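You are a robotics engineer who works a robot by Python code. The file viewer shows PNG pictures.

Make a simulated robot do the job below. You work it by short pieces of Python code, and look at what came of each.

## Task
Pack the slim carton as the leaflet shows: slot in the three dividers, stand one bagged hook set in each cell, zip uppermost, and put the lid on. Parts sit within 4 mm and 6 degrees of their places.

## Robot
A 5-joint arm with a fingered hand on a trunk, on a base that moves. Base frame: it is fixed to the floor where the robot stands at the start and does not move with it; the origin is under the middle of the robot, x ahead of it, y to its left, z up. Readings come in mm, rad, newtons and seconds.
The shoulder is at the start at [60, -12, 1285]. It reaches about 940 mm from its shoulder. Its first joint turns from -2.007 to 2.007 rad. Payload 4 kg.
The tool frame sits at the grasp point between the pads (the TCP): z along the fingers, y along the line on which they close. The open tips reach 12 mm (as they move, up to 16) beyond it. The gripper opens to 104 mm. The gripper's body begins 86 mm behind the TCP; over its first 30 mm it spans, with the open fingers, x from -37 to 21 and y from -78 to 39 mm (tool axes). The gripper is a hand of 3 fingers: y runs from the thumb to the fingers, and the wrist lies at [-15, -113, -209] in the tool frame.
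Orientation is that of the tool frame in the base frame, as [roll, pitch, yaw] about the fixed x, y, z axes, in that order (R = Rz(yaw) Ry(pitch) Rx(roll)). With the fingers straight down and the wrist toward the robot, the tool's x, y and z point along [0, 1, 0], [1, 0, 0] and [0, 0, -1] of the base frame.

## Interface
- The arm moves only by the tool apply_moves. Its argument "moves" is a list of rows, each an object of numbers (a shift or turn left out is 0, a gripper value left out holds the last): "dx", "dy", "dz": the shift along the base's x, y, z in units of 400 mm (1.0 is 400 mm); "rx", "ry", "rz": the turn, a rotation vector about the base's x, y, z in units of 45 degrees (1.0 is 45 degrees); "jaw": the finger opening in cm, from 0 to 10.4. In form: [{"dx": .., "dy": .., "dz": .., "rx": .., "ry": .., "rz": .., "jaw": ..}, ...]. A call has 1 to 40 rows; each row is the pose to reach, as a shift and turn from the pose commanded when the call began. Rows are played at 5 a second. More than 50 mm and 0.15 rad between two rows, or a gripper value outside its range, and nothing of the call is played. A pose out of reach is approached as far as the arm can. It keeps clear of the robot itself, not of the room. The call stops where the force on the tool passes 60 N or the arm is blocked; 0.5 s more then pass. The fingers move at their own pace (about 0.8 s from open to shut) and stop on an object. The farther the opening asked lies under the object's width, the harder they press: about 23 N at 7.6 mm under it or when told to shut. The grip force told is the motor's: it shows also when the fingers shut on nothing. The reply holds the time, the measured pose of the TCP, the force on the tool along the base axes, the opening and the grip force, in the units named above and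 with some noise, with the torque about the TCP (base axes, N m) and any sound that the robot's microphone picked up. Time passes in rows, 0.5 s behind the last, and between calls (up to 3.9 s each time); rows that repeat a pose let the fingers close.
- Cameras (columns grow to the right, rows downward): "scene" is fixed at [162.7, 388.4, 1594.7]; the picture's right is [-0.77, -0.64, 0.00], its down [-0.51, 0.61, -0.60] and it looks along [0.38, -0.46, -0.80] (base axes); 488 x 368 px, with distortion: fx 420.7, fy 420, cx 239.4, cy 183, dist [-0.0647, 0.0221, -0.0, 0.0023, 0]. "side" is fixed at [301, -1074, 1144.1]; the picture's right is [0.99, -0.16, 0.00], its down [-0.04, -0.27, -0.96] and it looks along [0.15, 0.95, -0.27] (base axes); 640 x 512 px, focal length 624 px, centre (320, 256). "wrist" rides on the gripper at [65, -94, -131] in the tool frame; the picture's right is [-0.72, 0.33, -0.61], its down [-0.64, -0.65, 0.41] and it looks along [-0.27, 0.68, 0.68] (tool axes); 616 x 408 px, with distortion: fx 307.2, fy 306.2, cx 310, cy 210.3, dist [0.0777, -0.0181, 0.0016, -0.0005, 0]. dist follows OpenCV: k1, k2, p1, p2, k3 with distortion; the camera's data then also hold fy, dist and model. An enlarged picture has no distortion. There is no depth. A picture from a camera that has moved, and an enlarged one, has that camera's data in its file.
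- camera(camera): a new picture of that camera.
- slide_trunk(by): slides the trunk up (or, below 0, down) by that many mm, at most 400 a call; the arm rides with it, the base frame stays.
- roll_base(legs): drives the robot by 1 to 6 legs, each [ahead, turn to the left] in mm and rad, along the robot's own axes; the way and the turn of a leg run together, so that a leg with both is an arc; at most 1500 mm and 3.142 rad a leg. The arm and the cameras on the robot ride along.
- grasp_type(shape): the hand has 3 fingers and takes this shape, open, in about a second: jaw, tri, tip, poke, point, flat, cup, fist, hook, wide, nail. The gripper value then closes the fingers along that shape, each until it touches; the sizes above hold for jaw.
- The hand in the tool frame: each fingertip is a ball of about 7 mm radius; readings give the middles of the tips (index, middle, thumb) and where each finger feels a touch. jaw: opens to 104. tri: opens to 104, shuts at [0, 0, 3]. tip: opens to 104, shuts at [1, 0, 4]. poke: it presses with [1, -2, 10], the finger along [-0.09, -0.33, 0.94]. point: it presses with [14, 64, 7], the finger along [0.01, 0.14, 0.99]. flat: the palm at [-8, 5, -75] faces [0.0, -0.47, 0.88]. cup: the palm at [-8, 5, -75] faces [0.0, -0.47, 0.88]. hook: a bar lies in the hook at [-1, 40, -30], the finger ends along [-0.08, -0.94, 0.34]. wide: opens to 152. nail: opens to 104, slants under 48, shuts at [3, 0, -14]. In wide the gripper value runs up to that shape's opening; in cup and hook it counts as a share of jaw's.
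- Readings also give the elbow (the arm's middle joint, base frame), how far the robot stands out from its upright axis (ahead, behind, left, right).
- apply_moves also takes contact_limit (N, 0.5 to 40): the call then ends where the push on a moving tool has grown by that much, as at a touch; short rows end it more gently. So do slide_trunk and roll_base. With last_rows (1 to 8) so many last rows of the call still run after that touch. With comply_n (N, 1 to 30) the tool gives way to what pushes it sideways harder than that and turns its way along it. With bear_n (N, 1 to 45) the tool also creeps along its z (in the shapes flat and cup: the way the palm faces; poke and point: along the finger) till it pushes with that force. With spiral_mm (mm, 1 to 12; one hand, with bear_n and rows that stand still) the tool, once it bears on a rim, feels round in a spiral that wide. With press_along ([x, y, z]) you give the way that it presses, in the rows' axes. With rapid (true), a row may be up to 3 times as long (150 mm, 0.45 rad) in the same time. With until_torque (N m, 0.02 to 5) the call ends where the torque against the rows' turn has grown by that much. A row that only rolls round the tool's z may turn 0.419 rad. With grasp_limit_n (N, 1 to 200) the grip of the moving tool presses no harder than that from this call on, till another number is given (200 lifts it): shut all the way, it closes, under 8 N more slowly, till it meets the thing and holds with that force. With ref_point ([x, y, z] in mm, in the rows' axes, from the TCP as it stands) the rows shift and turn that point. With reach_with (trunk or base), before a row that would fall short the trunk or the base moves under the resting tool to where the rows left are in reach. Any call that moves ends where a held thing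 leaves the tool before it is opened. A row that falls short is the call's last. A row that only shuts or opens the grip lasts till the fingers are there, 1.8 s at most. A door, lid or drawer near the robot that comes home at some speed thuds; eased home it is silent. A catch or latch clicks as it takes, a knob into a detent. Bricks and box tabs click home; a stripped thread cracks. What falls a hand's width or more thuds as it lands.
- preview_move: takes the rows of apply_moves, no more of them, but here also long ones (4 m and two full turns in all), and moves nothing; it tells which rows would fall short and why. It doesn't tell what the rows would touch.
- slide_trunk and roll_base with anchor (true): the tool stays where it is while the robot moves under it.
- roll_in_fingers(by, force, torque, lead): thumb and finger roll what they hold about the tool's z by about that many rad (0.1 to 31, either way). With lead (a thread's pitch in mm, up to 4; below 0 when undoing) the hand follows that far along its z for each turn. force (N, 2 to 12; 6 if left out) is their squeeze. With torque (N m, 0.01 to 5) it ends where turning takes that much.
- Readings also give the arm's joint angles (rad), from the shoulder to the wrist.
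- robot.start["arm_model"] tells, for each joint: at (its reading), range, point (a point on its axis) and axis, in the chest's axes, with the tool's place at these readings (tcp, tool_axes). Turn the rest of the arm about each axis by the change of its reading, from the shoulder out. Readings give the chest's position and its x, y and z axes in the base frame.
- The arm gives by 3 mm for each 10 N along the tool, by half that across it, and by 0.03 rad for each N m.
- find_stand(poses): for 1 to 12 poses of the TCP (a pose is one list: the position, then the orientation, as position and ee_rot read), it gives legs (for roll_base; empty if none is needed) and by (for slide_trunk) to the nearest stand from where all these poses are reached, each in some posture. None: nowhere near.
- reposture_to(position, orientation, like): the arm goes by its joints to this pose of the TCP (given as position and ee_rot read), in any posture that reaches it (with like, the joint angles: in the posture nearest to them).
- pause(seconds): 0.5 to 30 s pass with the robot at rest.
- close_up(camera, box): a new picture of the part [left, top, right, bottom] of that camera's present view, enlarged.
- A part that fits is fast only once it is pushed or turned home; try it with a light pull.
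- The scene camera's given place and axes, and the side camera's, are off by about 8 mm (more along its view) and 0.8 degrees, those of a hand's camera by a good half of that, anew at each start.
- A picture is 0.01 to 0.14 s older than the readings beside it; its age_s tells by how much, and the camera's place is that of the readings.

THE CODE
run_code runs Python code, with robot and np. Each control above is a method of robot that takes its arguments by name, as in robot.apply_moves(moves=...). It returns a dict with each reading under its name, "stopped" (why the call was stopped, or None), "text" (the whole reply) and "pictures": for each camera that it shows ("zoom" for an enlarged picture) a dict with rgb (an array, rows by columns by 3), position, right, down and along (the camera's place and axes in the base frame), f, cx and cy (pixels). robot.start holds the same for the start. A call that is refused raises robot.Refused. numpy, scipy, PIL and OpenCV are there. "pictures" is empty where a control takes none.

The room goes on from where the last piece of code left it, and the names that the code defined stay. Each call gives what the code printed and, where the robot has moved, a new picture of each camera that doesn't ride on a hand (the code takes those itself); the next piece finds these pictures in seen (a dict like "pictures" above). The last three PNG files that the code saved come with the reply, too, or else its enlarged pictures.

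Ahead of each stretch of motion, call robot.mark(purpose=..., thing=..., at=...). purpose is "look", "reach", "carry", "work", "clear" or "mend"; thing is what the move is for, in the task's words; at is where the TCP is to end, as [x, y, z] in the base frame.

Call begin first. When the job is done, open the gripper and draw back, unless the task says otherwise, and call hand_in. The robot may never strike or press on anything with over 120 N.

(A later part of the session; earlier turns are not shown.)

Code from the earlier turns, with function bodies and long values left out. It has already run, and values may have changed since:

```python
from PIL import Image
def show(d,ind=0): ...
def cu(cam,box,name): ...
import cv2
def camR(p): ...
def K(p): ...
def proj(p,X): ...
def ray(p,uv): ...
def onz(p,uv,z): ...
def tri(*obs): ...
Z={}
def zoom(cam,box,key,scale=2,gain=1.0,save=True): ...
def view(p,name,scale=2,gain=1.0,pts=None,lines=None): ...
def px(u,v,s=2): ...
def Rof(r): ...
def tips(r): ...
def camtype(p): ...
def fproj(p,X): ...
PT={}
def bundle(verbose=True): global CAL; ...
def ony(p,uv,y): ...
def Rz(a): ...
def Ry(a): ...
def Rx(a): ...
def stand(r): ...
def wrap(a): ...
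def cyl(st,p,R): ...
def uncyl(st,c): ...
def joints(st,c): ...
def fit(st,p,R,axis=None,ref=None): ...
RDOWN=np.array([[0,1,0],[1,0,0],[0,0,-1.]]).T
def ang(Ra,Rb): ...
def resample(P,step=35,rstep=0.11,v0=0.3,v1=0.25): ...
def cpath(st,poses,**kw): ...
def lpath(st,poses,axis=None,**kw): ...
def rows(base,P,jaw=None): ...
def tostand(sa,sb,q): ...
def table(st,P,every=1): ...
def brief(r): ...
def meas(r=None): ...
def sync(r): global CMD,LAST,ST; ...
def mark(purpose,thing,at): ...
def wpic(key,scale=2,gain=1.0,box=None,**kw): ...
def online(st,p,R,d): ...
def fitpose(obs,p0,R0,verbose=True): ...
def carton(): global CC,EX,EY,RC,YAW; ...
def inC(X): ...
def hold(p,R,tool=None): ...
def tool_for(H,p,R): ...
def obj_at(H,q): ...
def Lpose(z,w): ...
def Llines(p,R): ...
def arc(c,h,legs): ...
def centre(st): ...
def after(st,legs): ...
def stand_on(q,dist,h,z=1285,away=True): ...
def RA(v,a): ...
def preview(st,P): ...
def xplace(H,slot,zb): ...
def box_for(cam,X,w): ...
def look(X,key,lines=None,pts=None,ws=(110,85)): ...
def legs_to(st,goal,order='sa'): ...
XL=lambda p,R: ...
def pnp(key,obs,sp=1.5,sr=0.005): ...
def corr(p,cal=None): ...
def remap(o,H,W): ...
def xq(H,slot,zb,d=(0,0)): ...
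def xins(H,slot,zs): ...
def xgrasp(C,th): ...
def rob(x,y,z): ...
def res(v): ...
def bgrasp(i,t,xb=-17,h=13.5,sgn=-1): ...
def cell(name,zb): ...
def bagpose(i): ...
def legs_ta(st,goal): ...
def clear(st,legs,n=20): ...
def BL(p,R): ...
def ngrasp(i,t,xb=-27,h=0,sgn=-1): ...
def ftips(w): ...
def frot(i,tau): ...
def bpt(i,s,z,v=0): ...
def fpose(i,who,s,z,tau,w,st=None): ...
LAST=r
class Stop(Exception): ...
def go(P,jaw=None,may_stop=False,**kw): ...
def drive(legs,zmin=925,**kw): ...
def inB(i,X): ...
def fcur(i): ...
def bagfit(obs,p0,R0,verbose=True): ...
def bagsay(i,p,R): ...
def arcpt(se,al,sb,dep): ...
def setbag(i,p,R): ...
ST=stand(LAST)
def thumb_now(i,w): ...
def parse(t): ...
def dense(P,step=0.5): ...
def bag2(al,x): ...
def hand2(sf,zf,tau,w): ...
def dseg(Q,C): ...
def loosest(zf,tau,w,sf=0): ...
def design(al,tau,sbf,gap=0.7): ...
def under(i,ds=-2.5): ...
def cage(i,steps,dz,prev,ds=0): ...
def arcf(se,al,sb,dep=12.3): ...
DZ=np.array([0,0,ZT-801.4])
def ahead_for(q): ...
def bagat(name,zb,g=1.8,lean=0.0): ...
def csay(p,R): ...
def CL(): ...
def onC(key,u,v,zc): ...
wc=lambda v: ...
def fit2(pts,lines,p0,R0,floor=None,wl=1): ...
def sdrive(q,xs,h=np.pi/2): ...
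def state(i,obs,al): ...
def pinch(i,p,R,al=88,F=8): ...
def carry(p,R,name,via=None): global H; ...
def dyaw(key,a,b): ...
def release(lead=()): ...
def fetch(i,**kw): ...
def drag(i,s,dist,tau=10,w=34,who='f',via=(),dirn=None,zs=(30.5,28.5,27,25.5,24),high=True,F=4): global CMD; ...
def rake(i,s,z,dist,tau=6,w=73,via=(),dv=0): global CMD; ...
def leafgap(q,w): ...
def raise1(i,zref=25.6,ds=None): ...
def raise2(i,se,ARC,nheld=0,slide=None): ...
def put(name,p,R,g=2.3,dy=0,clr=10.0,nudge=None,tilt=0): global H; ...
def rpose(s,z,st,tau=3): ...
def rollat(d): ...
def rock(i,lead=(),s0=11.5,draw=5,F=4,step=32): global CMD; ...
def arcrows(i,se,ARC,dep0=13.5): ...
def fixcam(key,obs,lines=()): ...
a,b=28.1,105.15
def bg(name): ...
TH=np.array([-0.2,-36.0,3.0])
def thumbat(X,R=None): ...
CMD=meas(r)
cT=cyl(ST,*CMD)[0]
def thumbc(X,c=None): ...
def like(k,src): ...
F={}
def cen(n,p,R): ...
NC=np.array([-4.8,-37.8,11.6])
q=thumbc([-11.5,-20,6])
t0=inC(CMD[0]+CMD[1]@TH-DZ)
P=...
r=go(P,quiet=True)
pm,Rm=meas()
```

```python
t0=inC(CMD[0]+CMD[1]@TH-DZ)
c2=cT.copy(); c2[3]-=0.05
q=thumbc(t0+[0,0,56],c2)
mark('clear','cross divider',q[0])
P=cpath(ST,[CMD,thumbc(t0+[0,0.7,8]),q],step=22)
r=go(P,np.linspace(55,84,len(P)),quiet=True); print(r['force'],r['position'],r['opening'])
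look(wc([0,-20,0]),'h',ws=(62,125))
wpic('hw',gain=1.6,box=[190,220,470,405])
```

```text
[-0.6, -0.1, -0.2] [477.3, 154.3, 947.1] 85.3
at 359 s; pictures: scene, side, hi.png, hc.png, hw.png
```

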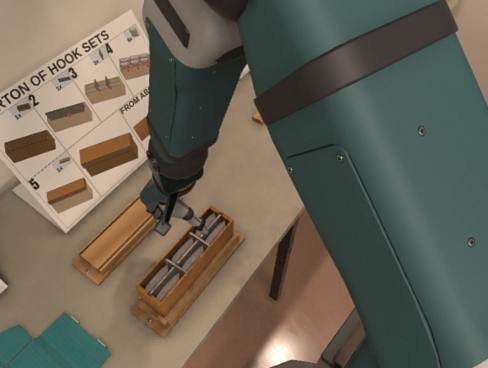

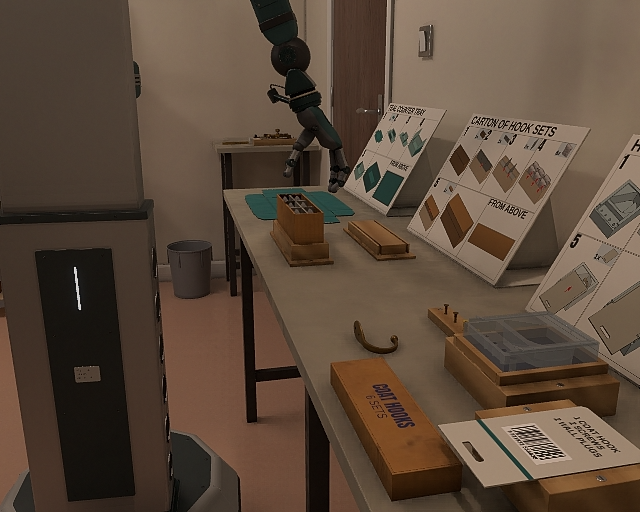

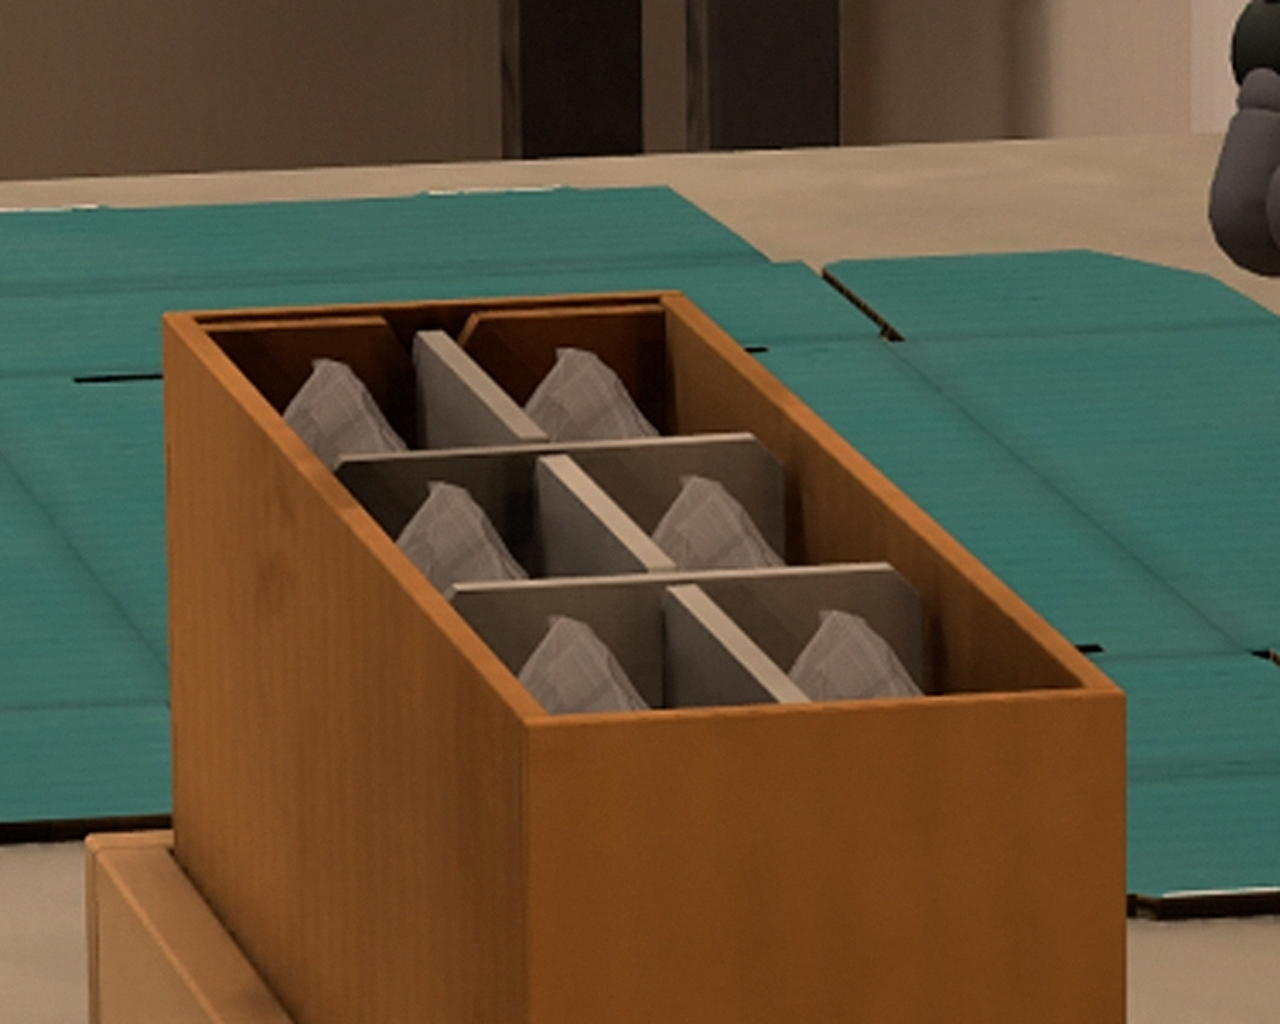

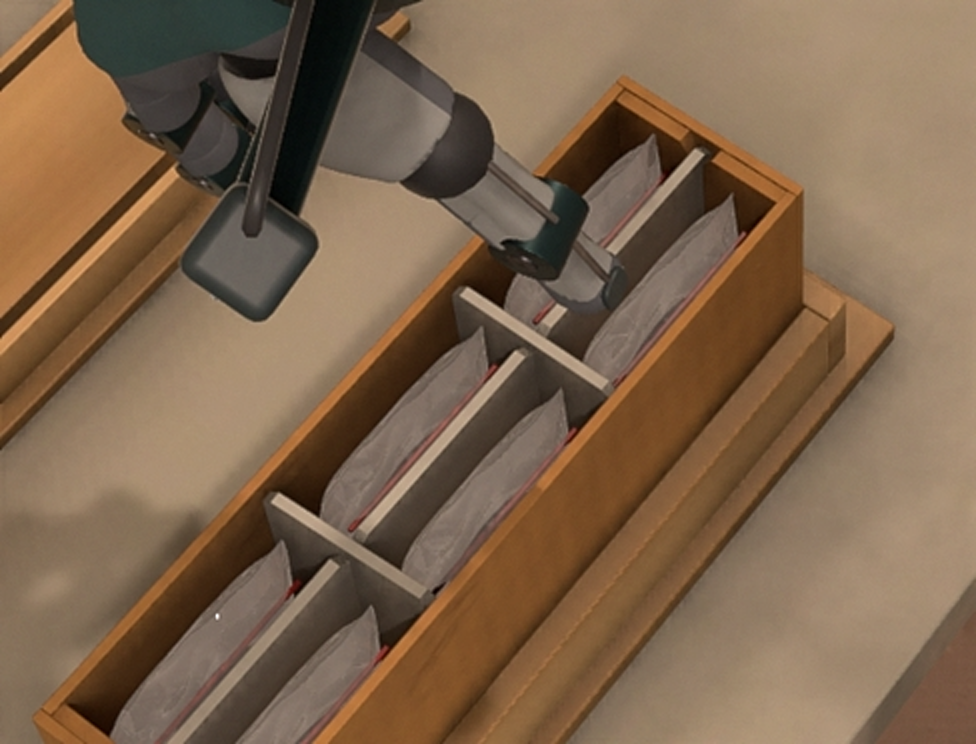

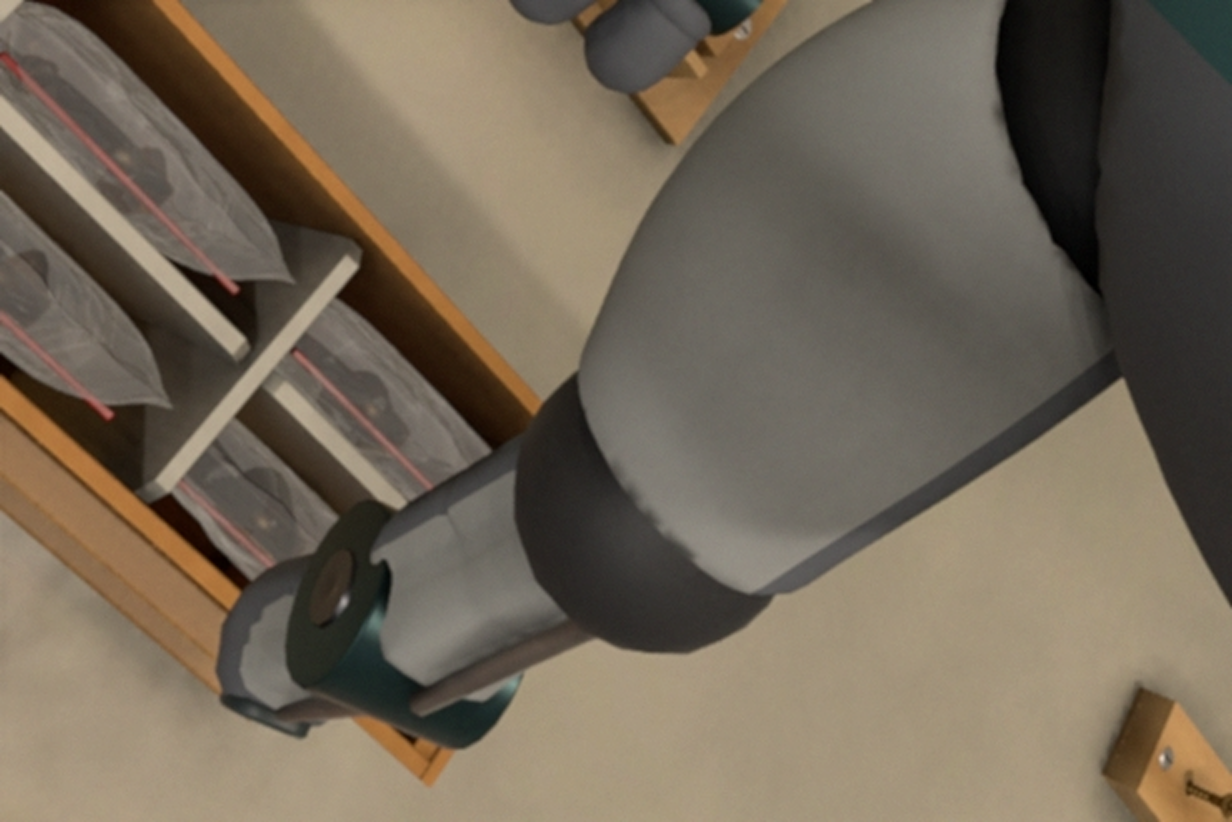

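```python
Cc=fixcam('hc',[([a,b,0],33,717),([a,-b,0],622,75),([-a,-b,0],803,191)],[([-a,b,0],[-a,-b,0],312,742)])
Ci=fixcam('hi',[([a,b,0],679,291),([-a,b,0],163,313),([a,-b,0],1126,692),([-a,-b,0],527,727)])
print('P');dyaw('hc2',(273,496),(428,595)); dyaw('hi2',(342,457),(753,435))
print('M');dyaw('hc2',(464,290),(609,387)); dyaw('hi2',(456,587),(889,565))
OB={'fL':((298,581),(284,539),(557,349)),'nL':((388,647),(373,604),(314,362)),'fM':((495,366),(481,325),(682,477)),'nM':((576,429),(562,388),(430,482)),'fR':((663,172),(655,133),(820,612)),'nR':((745,233),(733,192),(551,617))}
for n,(zm,em,ep) in OB.items():
    print(n,'zm',onC('hc2',*zm,-13.3).round(1),'em',onC('hc2',*em,-5.2).round(1),'ep(side)',onC('hi2',*ep,-3.6).round(1))
zoom('scene',box_for('scene',wc([0,-66,-5]),58),'cR',save=False); view(corr(Z['cR']),'cR',2,1.6)
zoom('scene',box_for('scene',wc([0,0,-5]),58),'cM',save=False); view(corr(Z['cM']),'cM',2,1.6)
wpic('hw',gain=2,box=[120,200,330,405])
```

```text
cam [-2.7 -1.6  0.7] [-0.04 -0.03  0.45] res [-0.7 -0.9  0.2  0.2 -0.5 -0.3 -1.5]
cam [1.2 1.5 1.1] [-0.05  0.05  0.03] res [-0.1 -0.   0.1  0.1 -0.1  0.1  0.2 -0.2]
P
[21.2 33.4 -1.8] [-23.7  30.8  -1.8] yaw 3.3 y at middle 32.2
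[21.4 33.  -1.8] [-21.7  31.6  -1.8] yaw 1.8 y at middle 32.3
M
[ 21.  -34.7  -1.8] [-23.6 -35.1  -1.8] yaw 0.4 y at middle -34.9
[ 21.1 -34.5  -1.8] [-22.  -34.8  -1.8] yaw 0.4 y at middle -34.6
fL zm [  7.   42.7 -13.3] em [13.3 39.  -5.2] ep(side) [12.5 93.6 -3.6]
nL zm [-20.4  42.6 -13.3] em [-13.8  39.   -5.2] ep(side) [-14.1  92.5  -3.6]
fM zm [  6.4 -27.5 -13.3] em [ 12.9 -31.1  -5.2] ep(side) [11.8 22.1 -3.6]
nM zm [-20.  -26.  -13.3] em [-13.5 -29.5  -5.2] ep(side) [-13.7  25.6  -3.6]
fR zm [  7.8 -95.1 -13.3] em [ 13.2 -99.2  -5.2] ep(side) [ 11.7 -46.3  -3.6]
nR zm [-19.6 -93.3 -13.3] em [-13.1 -97.1  -5.2] ep(side) [-14.1 -42.4  -3.6]
at 359 s; pictures: cR.png, cM.png, hw.png
```

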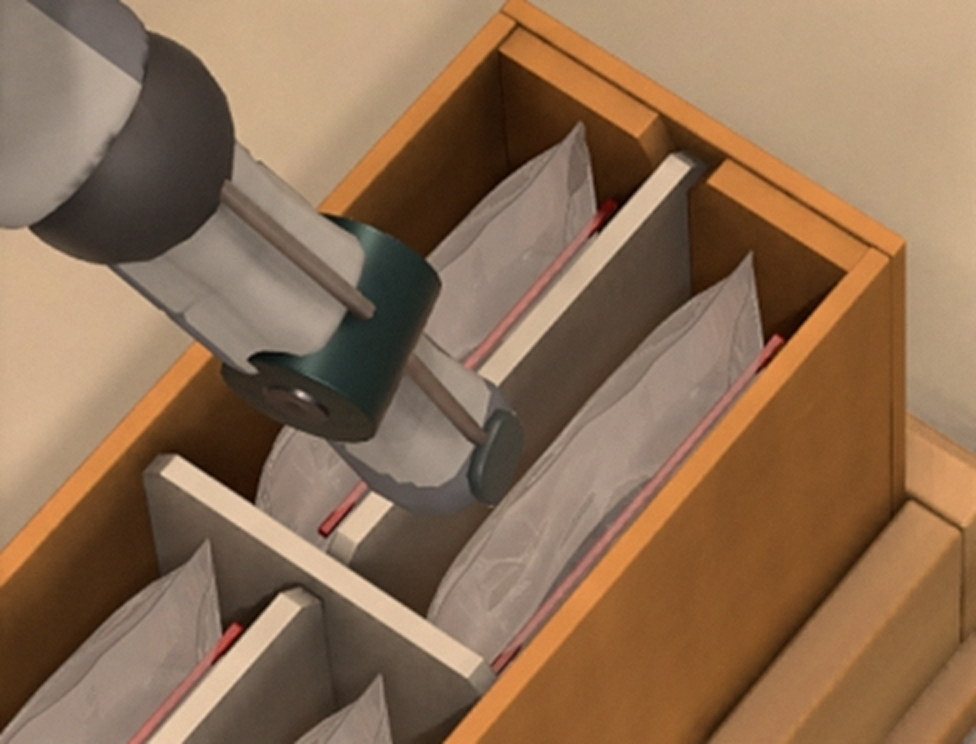

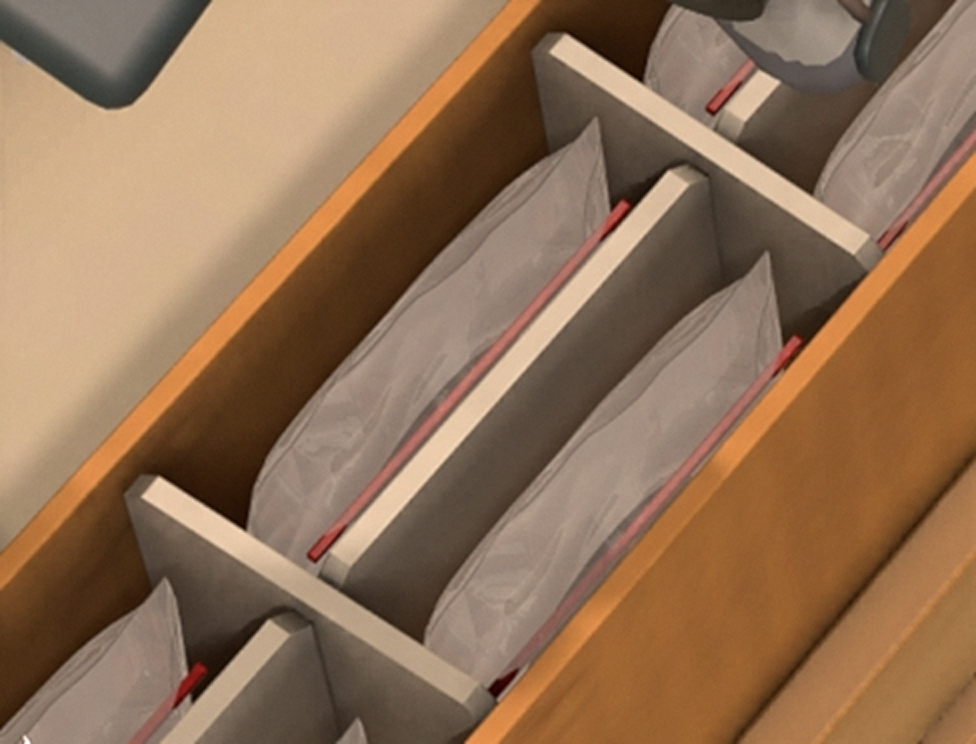

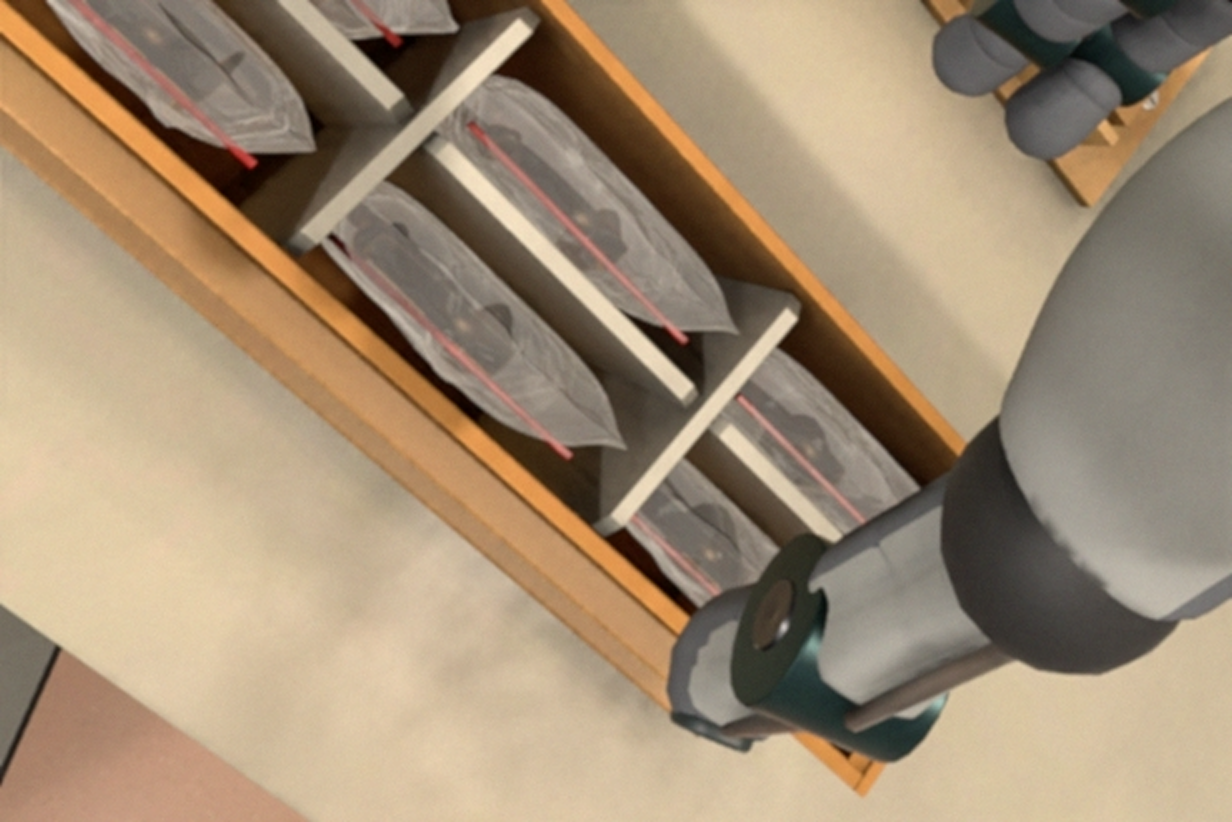

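```python
fixcam('cR',[([-a,-b,0],905,243),([25.2,-98.3,-1.5],500,48),([4.8,-98.3,-1.5],640,137),([-4.8,-98.3,-1.5],708,181),([-25.2,-98.3,-1.5],846,272)],[([a,b,0],[a,-b,0],1,551),([-25,b,0],[-25,-b,0],444,742)])
like('cM','cR')
fixcam('hw',[([-a,-b,0],863,797)],[([a,b,0],[a,-b,0],568,1),([a,b,0],[a,-b,0],966,444),([-a,b,0],[-a,-b,0],1,34),([-a,b,0],[-a,-b,0],672,652)])
cen('fR',*fit2([('zm','cR2',612,201),('zp','cR2',323,532),('em','cR2',582,121),('zp','hw2',740,397),('ep','hi2',820,612)],[('z','hw2',862,522)],*bg('fR'),floor=-85.0))
cen('nR',*fit2([('zm','cR2',780,337),('em','cR2',752,249),('ep','hi2',551,617)],[('z','cR2',497,668),('z','hw2',635,519),('z','hw2',718,592)],*bg('nR'),floor=-85.0))
cen('fM',*fit2([('zm','cM2',626,202),('zp','cM2',312,558),('em','cM2',597,116),('zp','hw2',471,123),('zm','hw2',686,343),('em','hw2',738,334),('ep','hi2',682,477)],[],*bg('fM'),floor=-85.0))
cen('nM',*fit2([('zm','cM2',798,338),('em','cM2',768,249),('zm','hw2',570,458),('em','hw2',627,449),('ep','hi2',430,482)],[('z','cM2',492,692),('z','hw2',335,238)],*bg('nM'),floor=-85.0))
view(Z['hw2'],'hw',2,2.0,lines=BL(*F['fR'])+BL(*F['fM'])+BL(*F['nM'])+BL(*F['nR']))
```

```text
cam [ 2.2 -0.9 -0.2] [0.03 0.15 0.14] res [ 0.1 -0.6 -0.   0.3 -0.   0.3 -0.2  0.1  0.4  0.1 -0.1  0.5]
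cam [ 0.5 -1.6 -4. ] [-0.2   0.01  0.14] res [-0.5  0.6 -0.2  0.1 -0.3  1.6]
res [-0.1  0.3  0.3 -0.4  0.4 -0.8 -1.1 -0.5  0.3 -0.3  0.1 -0.3]
tail mid in carton [ 16.6 -68.5 -85.7] zip mid [ 10.1 -69.1 -14. ] rot(about up, width, thick) [ 0.6 -5.2 -0.5]
fR centre [ 12.9 -68.8 -45.4] off [-0.4 -2.3] 2.4
res [-0.4  0.   0.1 -0.2  0.2  0.1  0.3 -0.2 -0.5 -0.1]
tail mid in carton [ -8.  -66.1 -85.6] zip mid [-16.1 -66.2 -14. ] rot(about up, width, thick) [ 0.2 -6.4 -0. ]
nR centre [-12.6 -66.1 -45.3] off [0.7 0.4] 0.8
res [ 0.3 -0.4  0.5 -0.7  0.5 -0.8 -1.1 -0.8 -0.8 -0.7  0.1 -0.   0.2  0.1 -0.1]
tail mid in carton [ 18.9  -2.6 -85.1] zip mid [ 10.   -1.2 -13.6] rot(about up, width, thick) [-0.1 -7.1  1.1]
fM centre [ 13.9  -1.8 -44.9] off [ 0.6 -1.8] 1.9
res [ 0.1 -0.6  0.3 -0.8 -0.9 -0.7 -0.4  0.   0.3  0.1  0.1 -0.4 -0.1]
tail mid in carton [ -9.5  -0.3 -85. ] zip mid [-16.    0.7 -13.3] rot(about up, width, thick) [-0.  -5.2  0.8]
nM centre [-13.2   0.2 -44.6] off [0.1 0.2] 0.2
at 359 s; pictures: hw.png
```

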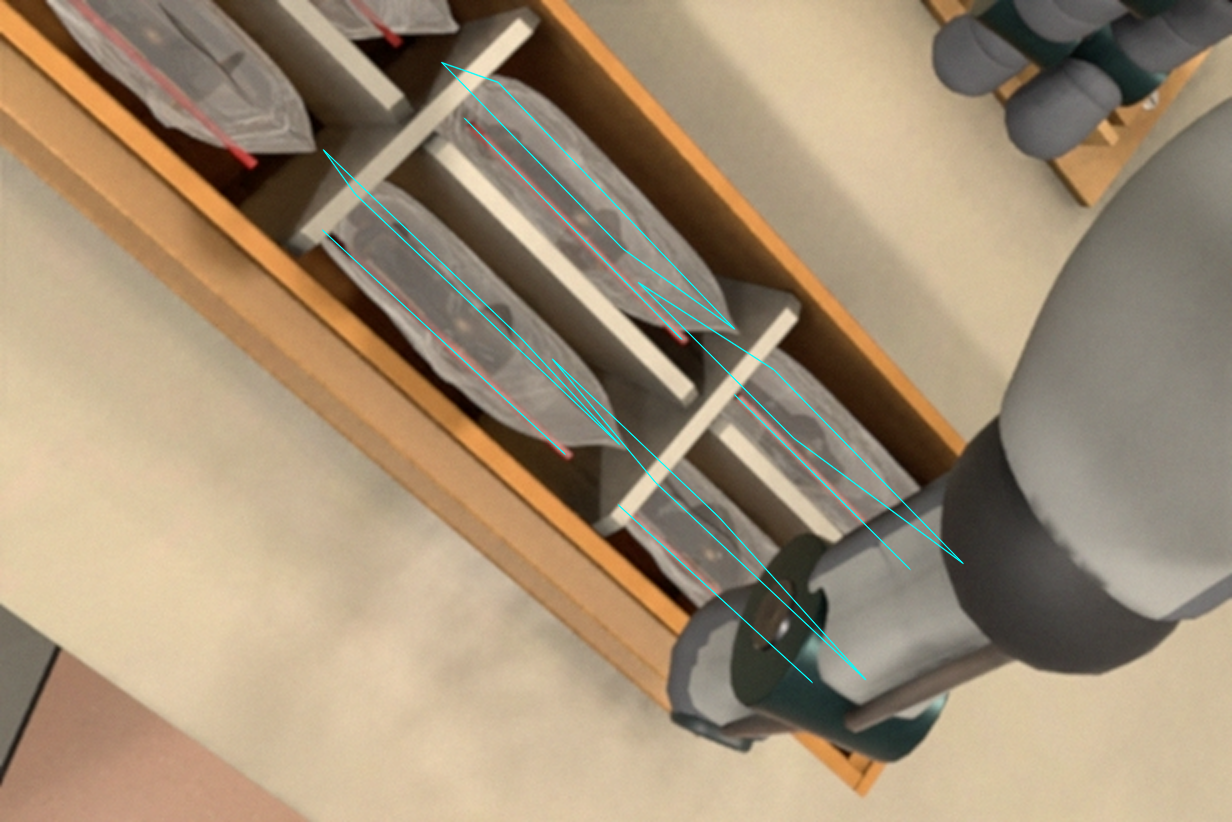

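```python
def enh(key,g=3.0,lo=25,hi=150):
    im=Z[key]['rgb'].astype(float); im=np.clip((im-lo)/(hi-lo)*255,0,255).astype(np.uint8)
    im=cv2.resize(im,None,fx=2,fy=2,interpolation=cv2.INTER_CUBIC); Image.fromarray(im).save(key+'.png')
wpic('w1',box=[150,205,270,320]); enh('w1',lo=20,hi=95)
wpic('w2',box=[205,270,315,375]); enh('w2',lo=20,hi=95)
enh('hM',lo=30,hi=125)
print(inC(corr(Z['w1'])['position']).round(1),inC(corr(Z['hM'])['position']).round(1))
```

```text
[-26.8  60.5 200.9] [  9.2  60.6 146.1]
at 359 s; pictures: w1.png, w2.png, hM.png
```

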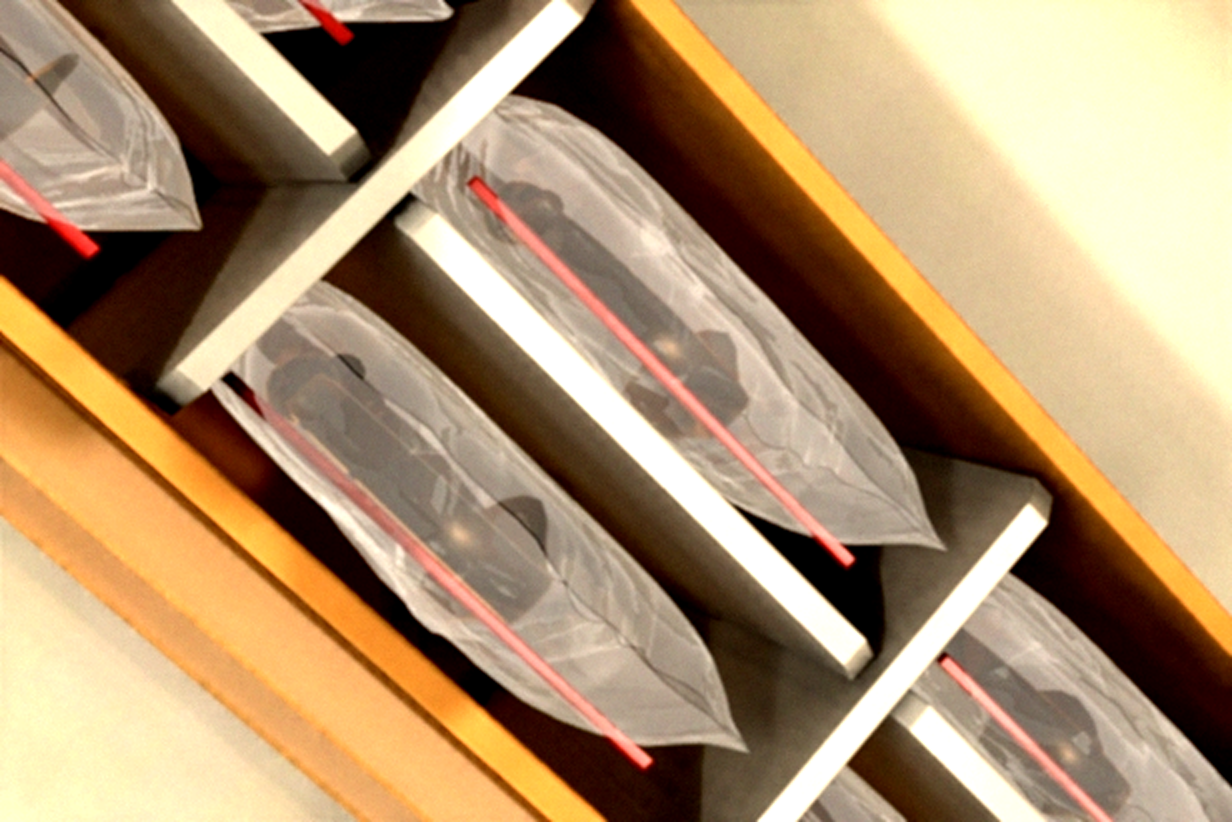

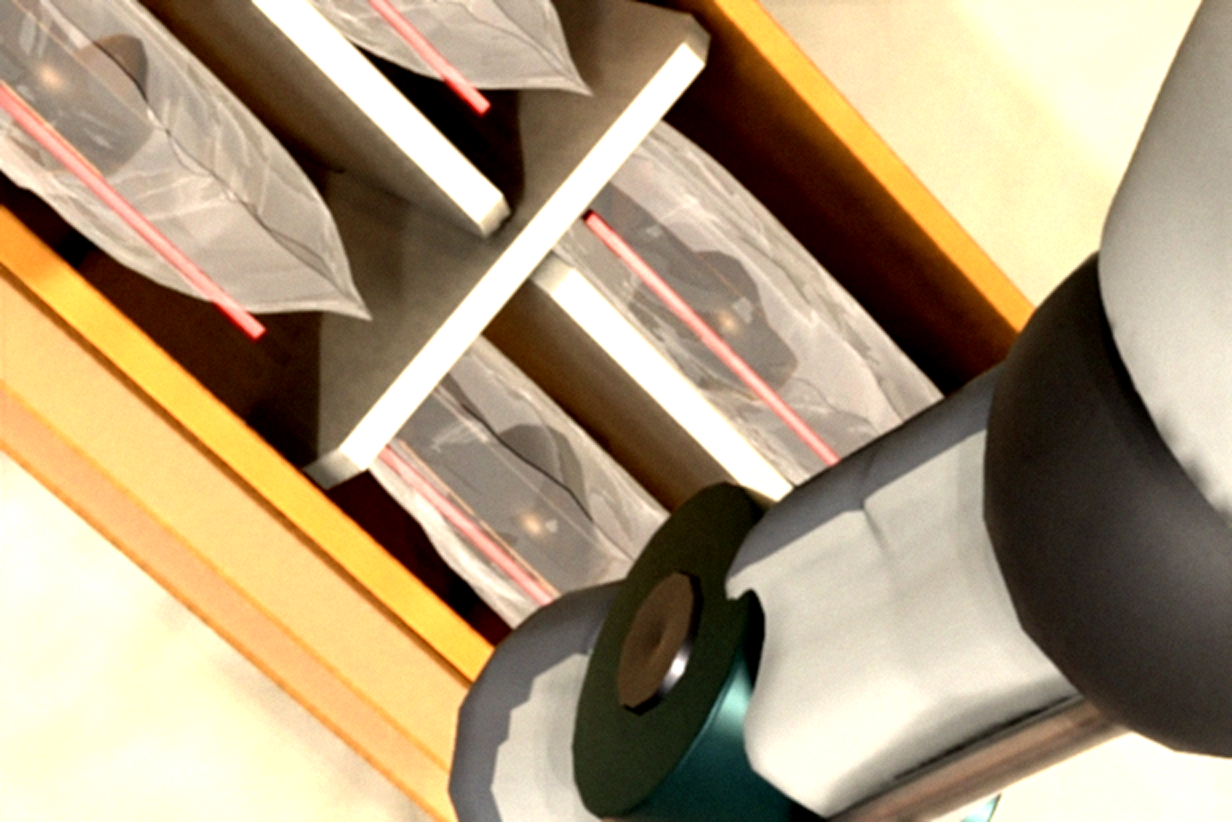

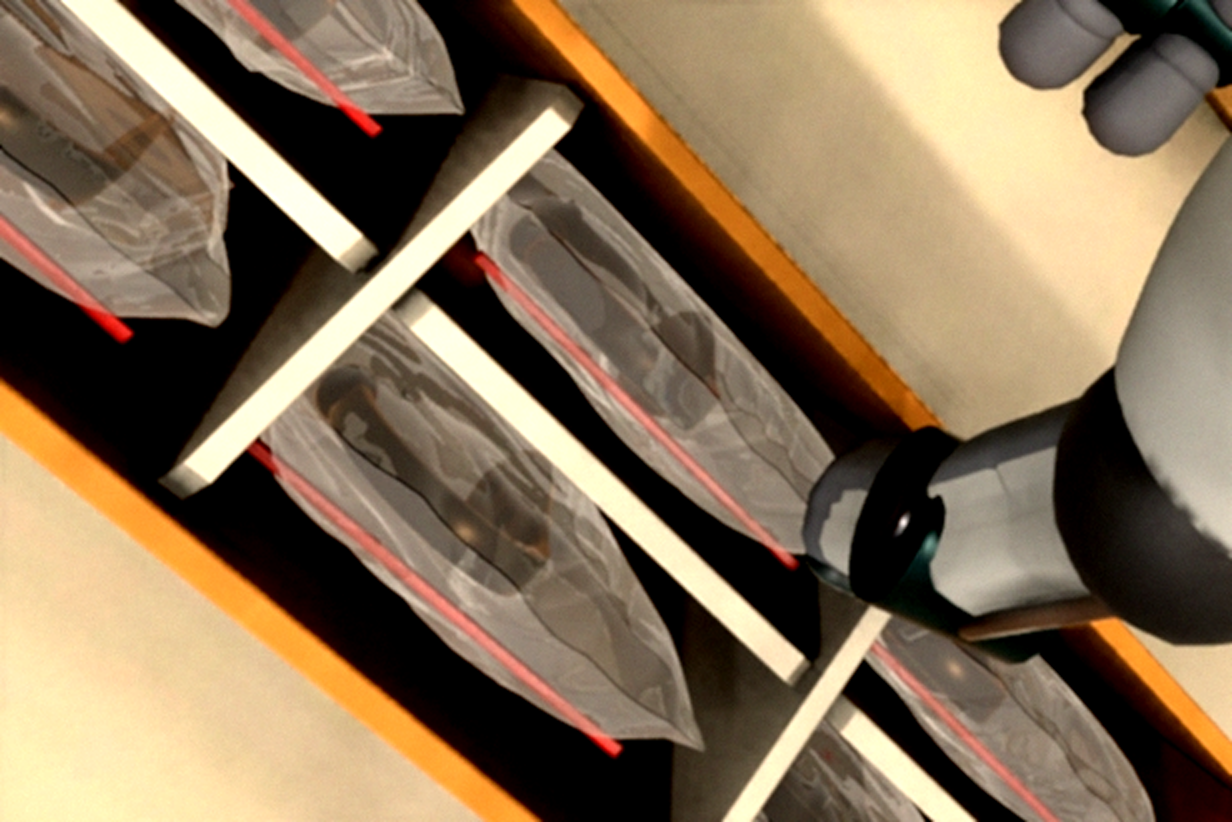

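```python
fixcam('w1',[],[([a,b,0],[a,-b,0],673,1),([a,b,0],[a,-b,0],1231,621),([25.1,b,0],[25.1,-b,0],632,1),([25.1,b,0],[25.1,-b,0],1231,660),([-25.1,b,0],[-25.1,-b,0],1,277),([-25.1,b,0],[-25.1,-b,0],607,820),([-a,b,0],[-a,-b,0],1,322),([-a,b,0],[-a,-b,0],558,820),([-20,33.8-1.0,-1.8],[20,33.8+1,-1.8],172,370)])
like('w2','w1')
for n,k,zz,bl,pl in [('fM','w12',[(472,179),(850,562)],(532,210),(730,338)),('nM','w12',[(248,397),(648,764)],(300,388),(541,504)),('fR','w22',[(590,215),(833,461)],None,(742,261)),('nR','w22',[(385,452),(553,598)],None,(552,435))]:
    xz=np.mean([onC(k,*u,-13.3)[0] for u in zz]); xp=onC(k,*pl,-60)[0]
    s=f'{n} zip x {xz:.1f} plate edge - zip {xp-xz:.1f}'
    if bl: xb=onC(k,*bl,-48)[0]; s+=f' ball-zip {xb-xz:.1f} lean {np.degrees((xb-xz-2.95)/34.7):.1f}'
    print(s)
for n,k,zz,bl in [('fM','hM2',[(479,256),(797,567)],(538,241)),('nM','hM2',[(254,449),(619,752)],(346,396))]:
    xz=np.mean([onC(k,*u,-13.3)[0] for u in zz]); xb=onC(k,*bl,-48)[0]; print(n,xz.round(1),np.degrees((xb-xz-2.95)/34.7).round(1))
```

```text
cam [-0.2  0.1 -1.4] [-0.08  0.04  0.15] res [-0.   0.2 -0.2 -0.   0.4  0.2 -0.3 -0.2  0. ]
fM zip x 6.8 plate edge - zip 15.7 ball-zip 7.6 lean 7.8
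nM zip x -19.3 plate edge - zip 14.0 ball-zip 5.1 lean 3.5
fR zip x 6.9 plate edge - zip 16.0
nR zip x -19.2 plate edge - zip 14.1
fM 6.8 5.6
nM -19.6 2.6
at 359 s; pictures: none, as the robot has not moved
```

```python
def avgpic(key,box,n=6,cam='wrist'):
    ims=[]
    for i in range(n):
        if cam=='wrist': wpic(key,box=box)
        else: zoom(cam,box,key,save=False)
        ims.append(Z[key]['rgb'].astype(float))
    Z[key]=dict(Z[key],rgb=np.mean(ims,0))
def crop(key,u0,v0,u1,v1,name,s=3,lo=None,hi=None):
    im=cv2.resize(Z[key]['rgb'].astype(np.float32),None,fx=2,fy=2,interpolation=cv2.INTER_CUBIC)[v0:v1,u0:u1]
    g=im.mean(2); lo=np.percentile(g,8) if lo is None else lo; hi=np.percentile(g,80) if hi is None else hi
    im=np.clip((im-lo)/(hi-lo)*255,0,255).astype(np.uint8); im=cv2.resize(im,None,fx=s,fy=s,interpolation=cv2.INTER_CUBIC); Image.fromarray(im).save(name+'.png')
avgpic('w1',[150,205,270,320])
crop('w1',420,80,820,480,'a1',s=3,lo=40,hi=80); crop('w1',210,270,610,670,'a2',s=3,lo=38,hi=78); crop('hM',450,130,850,530,'a3',s=3,lo=45,hi=100)
```

```text
at 359 s; pictures: a1.png, a2.png, a3.png
```

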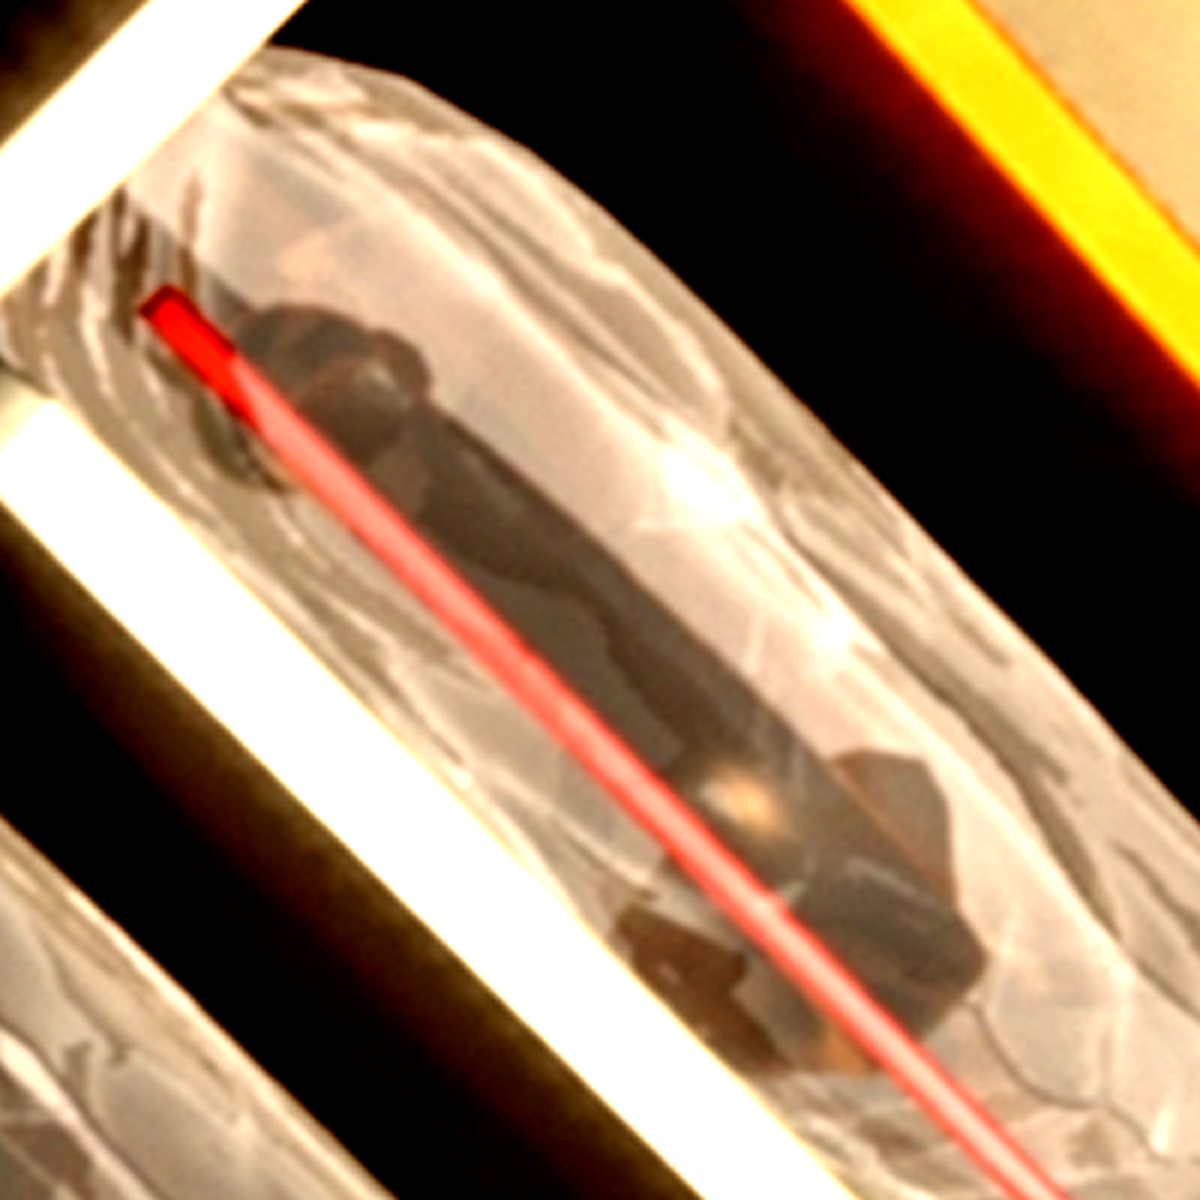

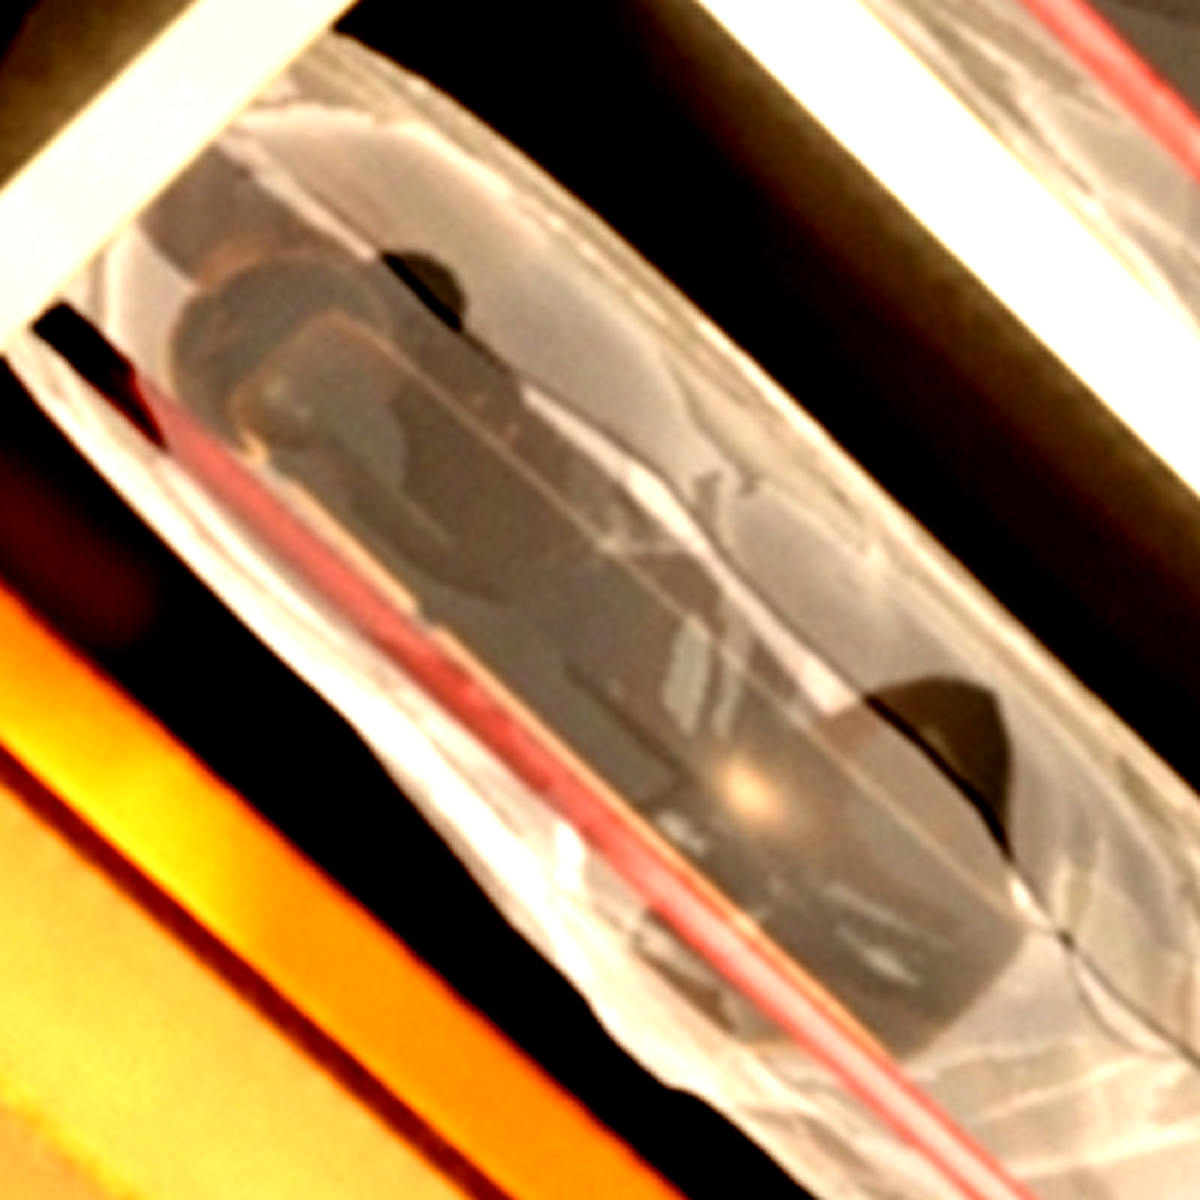

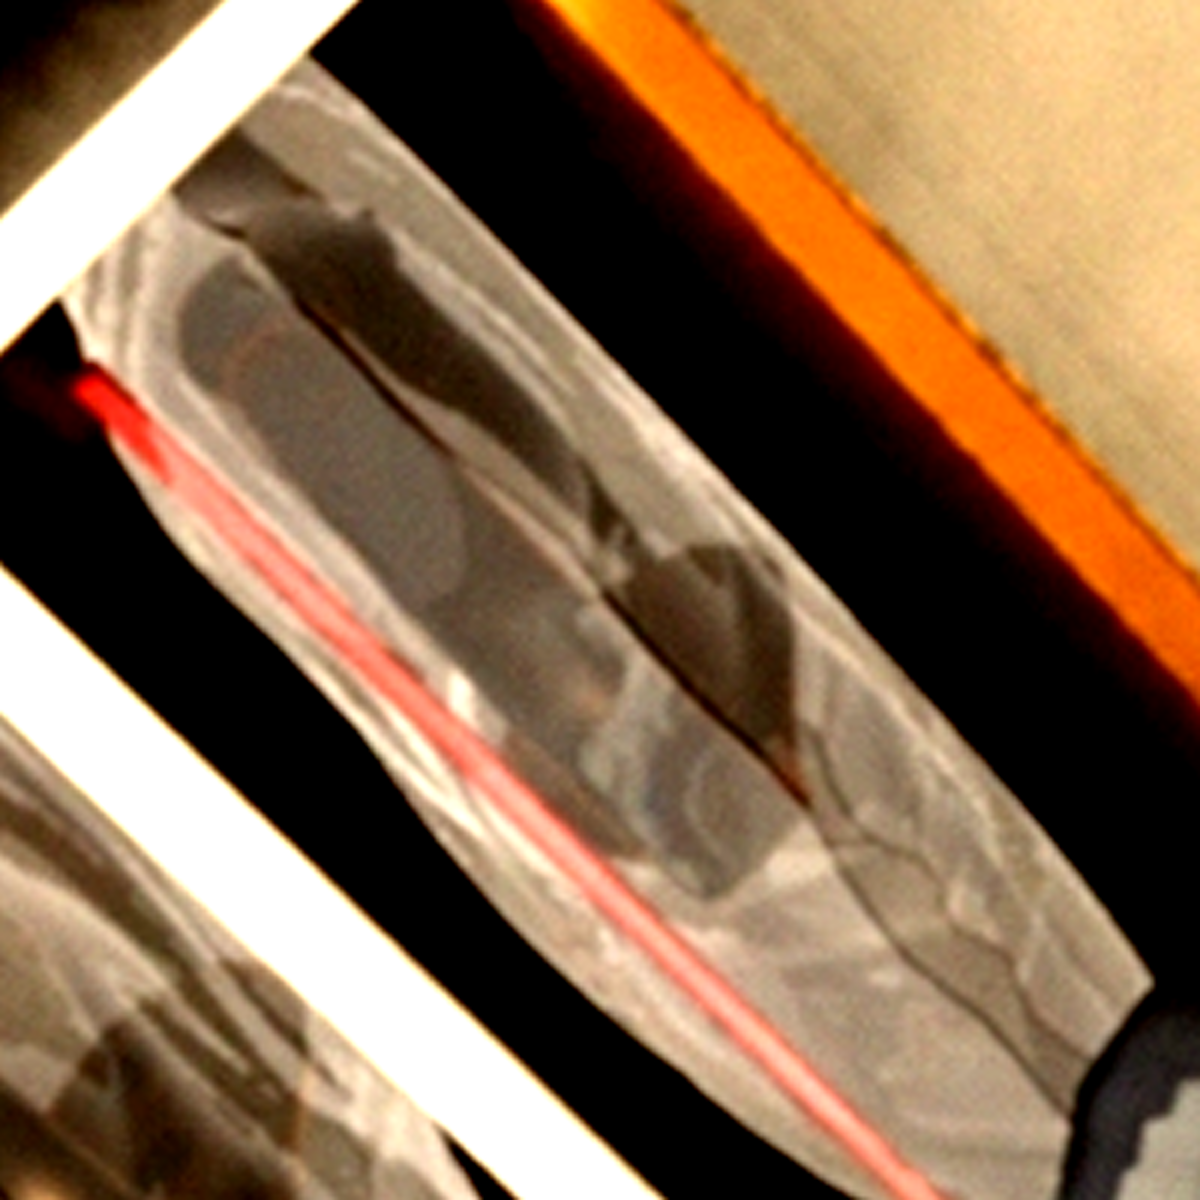

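```python
for n,k,zz,bl,pl in [('fM','w12',[(472,179),(850,562)],(516.7,212.3),(676.7,360.7)),('nM','w12',[(248,397),(648,764)],(302.7,392),(483.7,537)),('fM','hM2',[(479,256),(797,567)],(541.7,247.7),(670,355))]:
    zs=[onC(k,*u,-13.3) for u in zz]; B=onC(k,*bl,-48); Pl=onC(k,*pl,-66)
    xz=lambda y:np.interp(y,[zs[1][1],zs[0][1]],[zs[1][0],zs[0][0]])
    print(n,k,np.round(zs,1).tolist(),'ball',B.round(1),'lean',np.degrees((B[0]-xz(B[1])-2.95)/34.7).round(1),'plate',Pl.round(1),'lean',np.degrees((Pl[0]-xz(Pl[1])-2.95)/52.7).round(1))
```

```text
fM w12 [[6.7, 26.0, -13.3], [6.8, -27.4, -13.3]] ball [ 13.1  14.5 -48. ] lean 5.6 plate [ 17.3 -14.9 -66. ] lean 8.1
nM w12 [[-19.4, 25.1, -13.3], [-19.3, -25.8, -13.3]] ball [-14.4  15.9 -48. ] lean 3.4 plate [-11.6 -13.4 -66. ] lean 5.2
fM hM2 [[6.8, 25.4, -13.3], [6.8, -28.4, -13.3]] ball [ 12.8  12.5 -48. ] lean 5.1 plate [ 15.5 -17.9 -66. ] lean 6.3
at 359 s; pictures: none, as the robot has not moved
```

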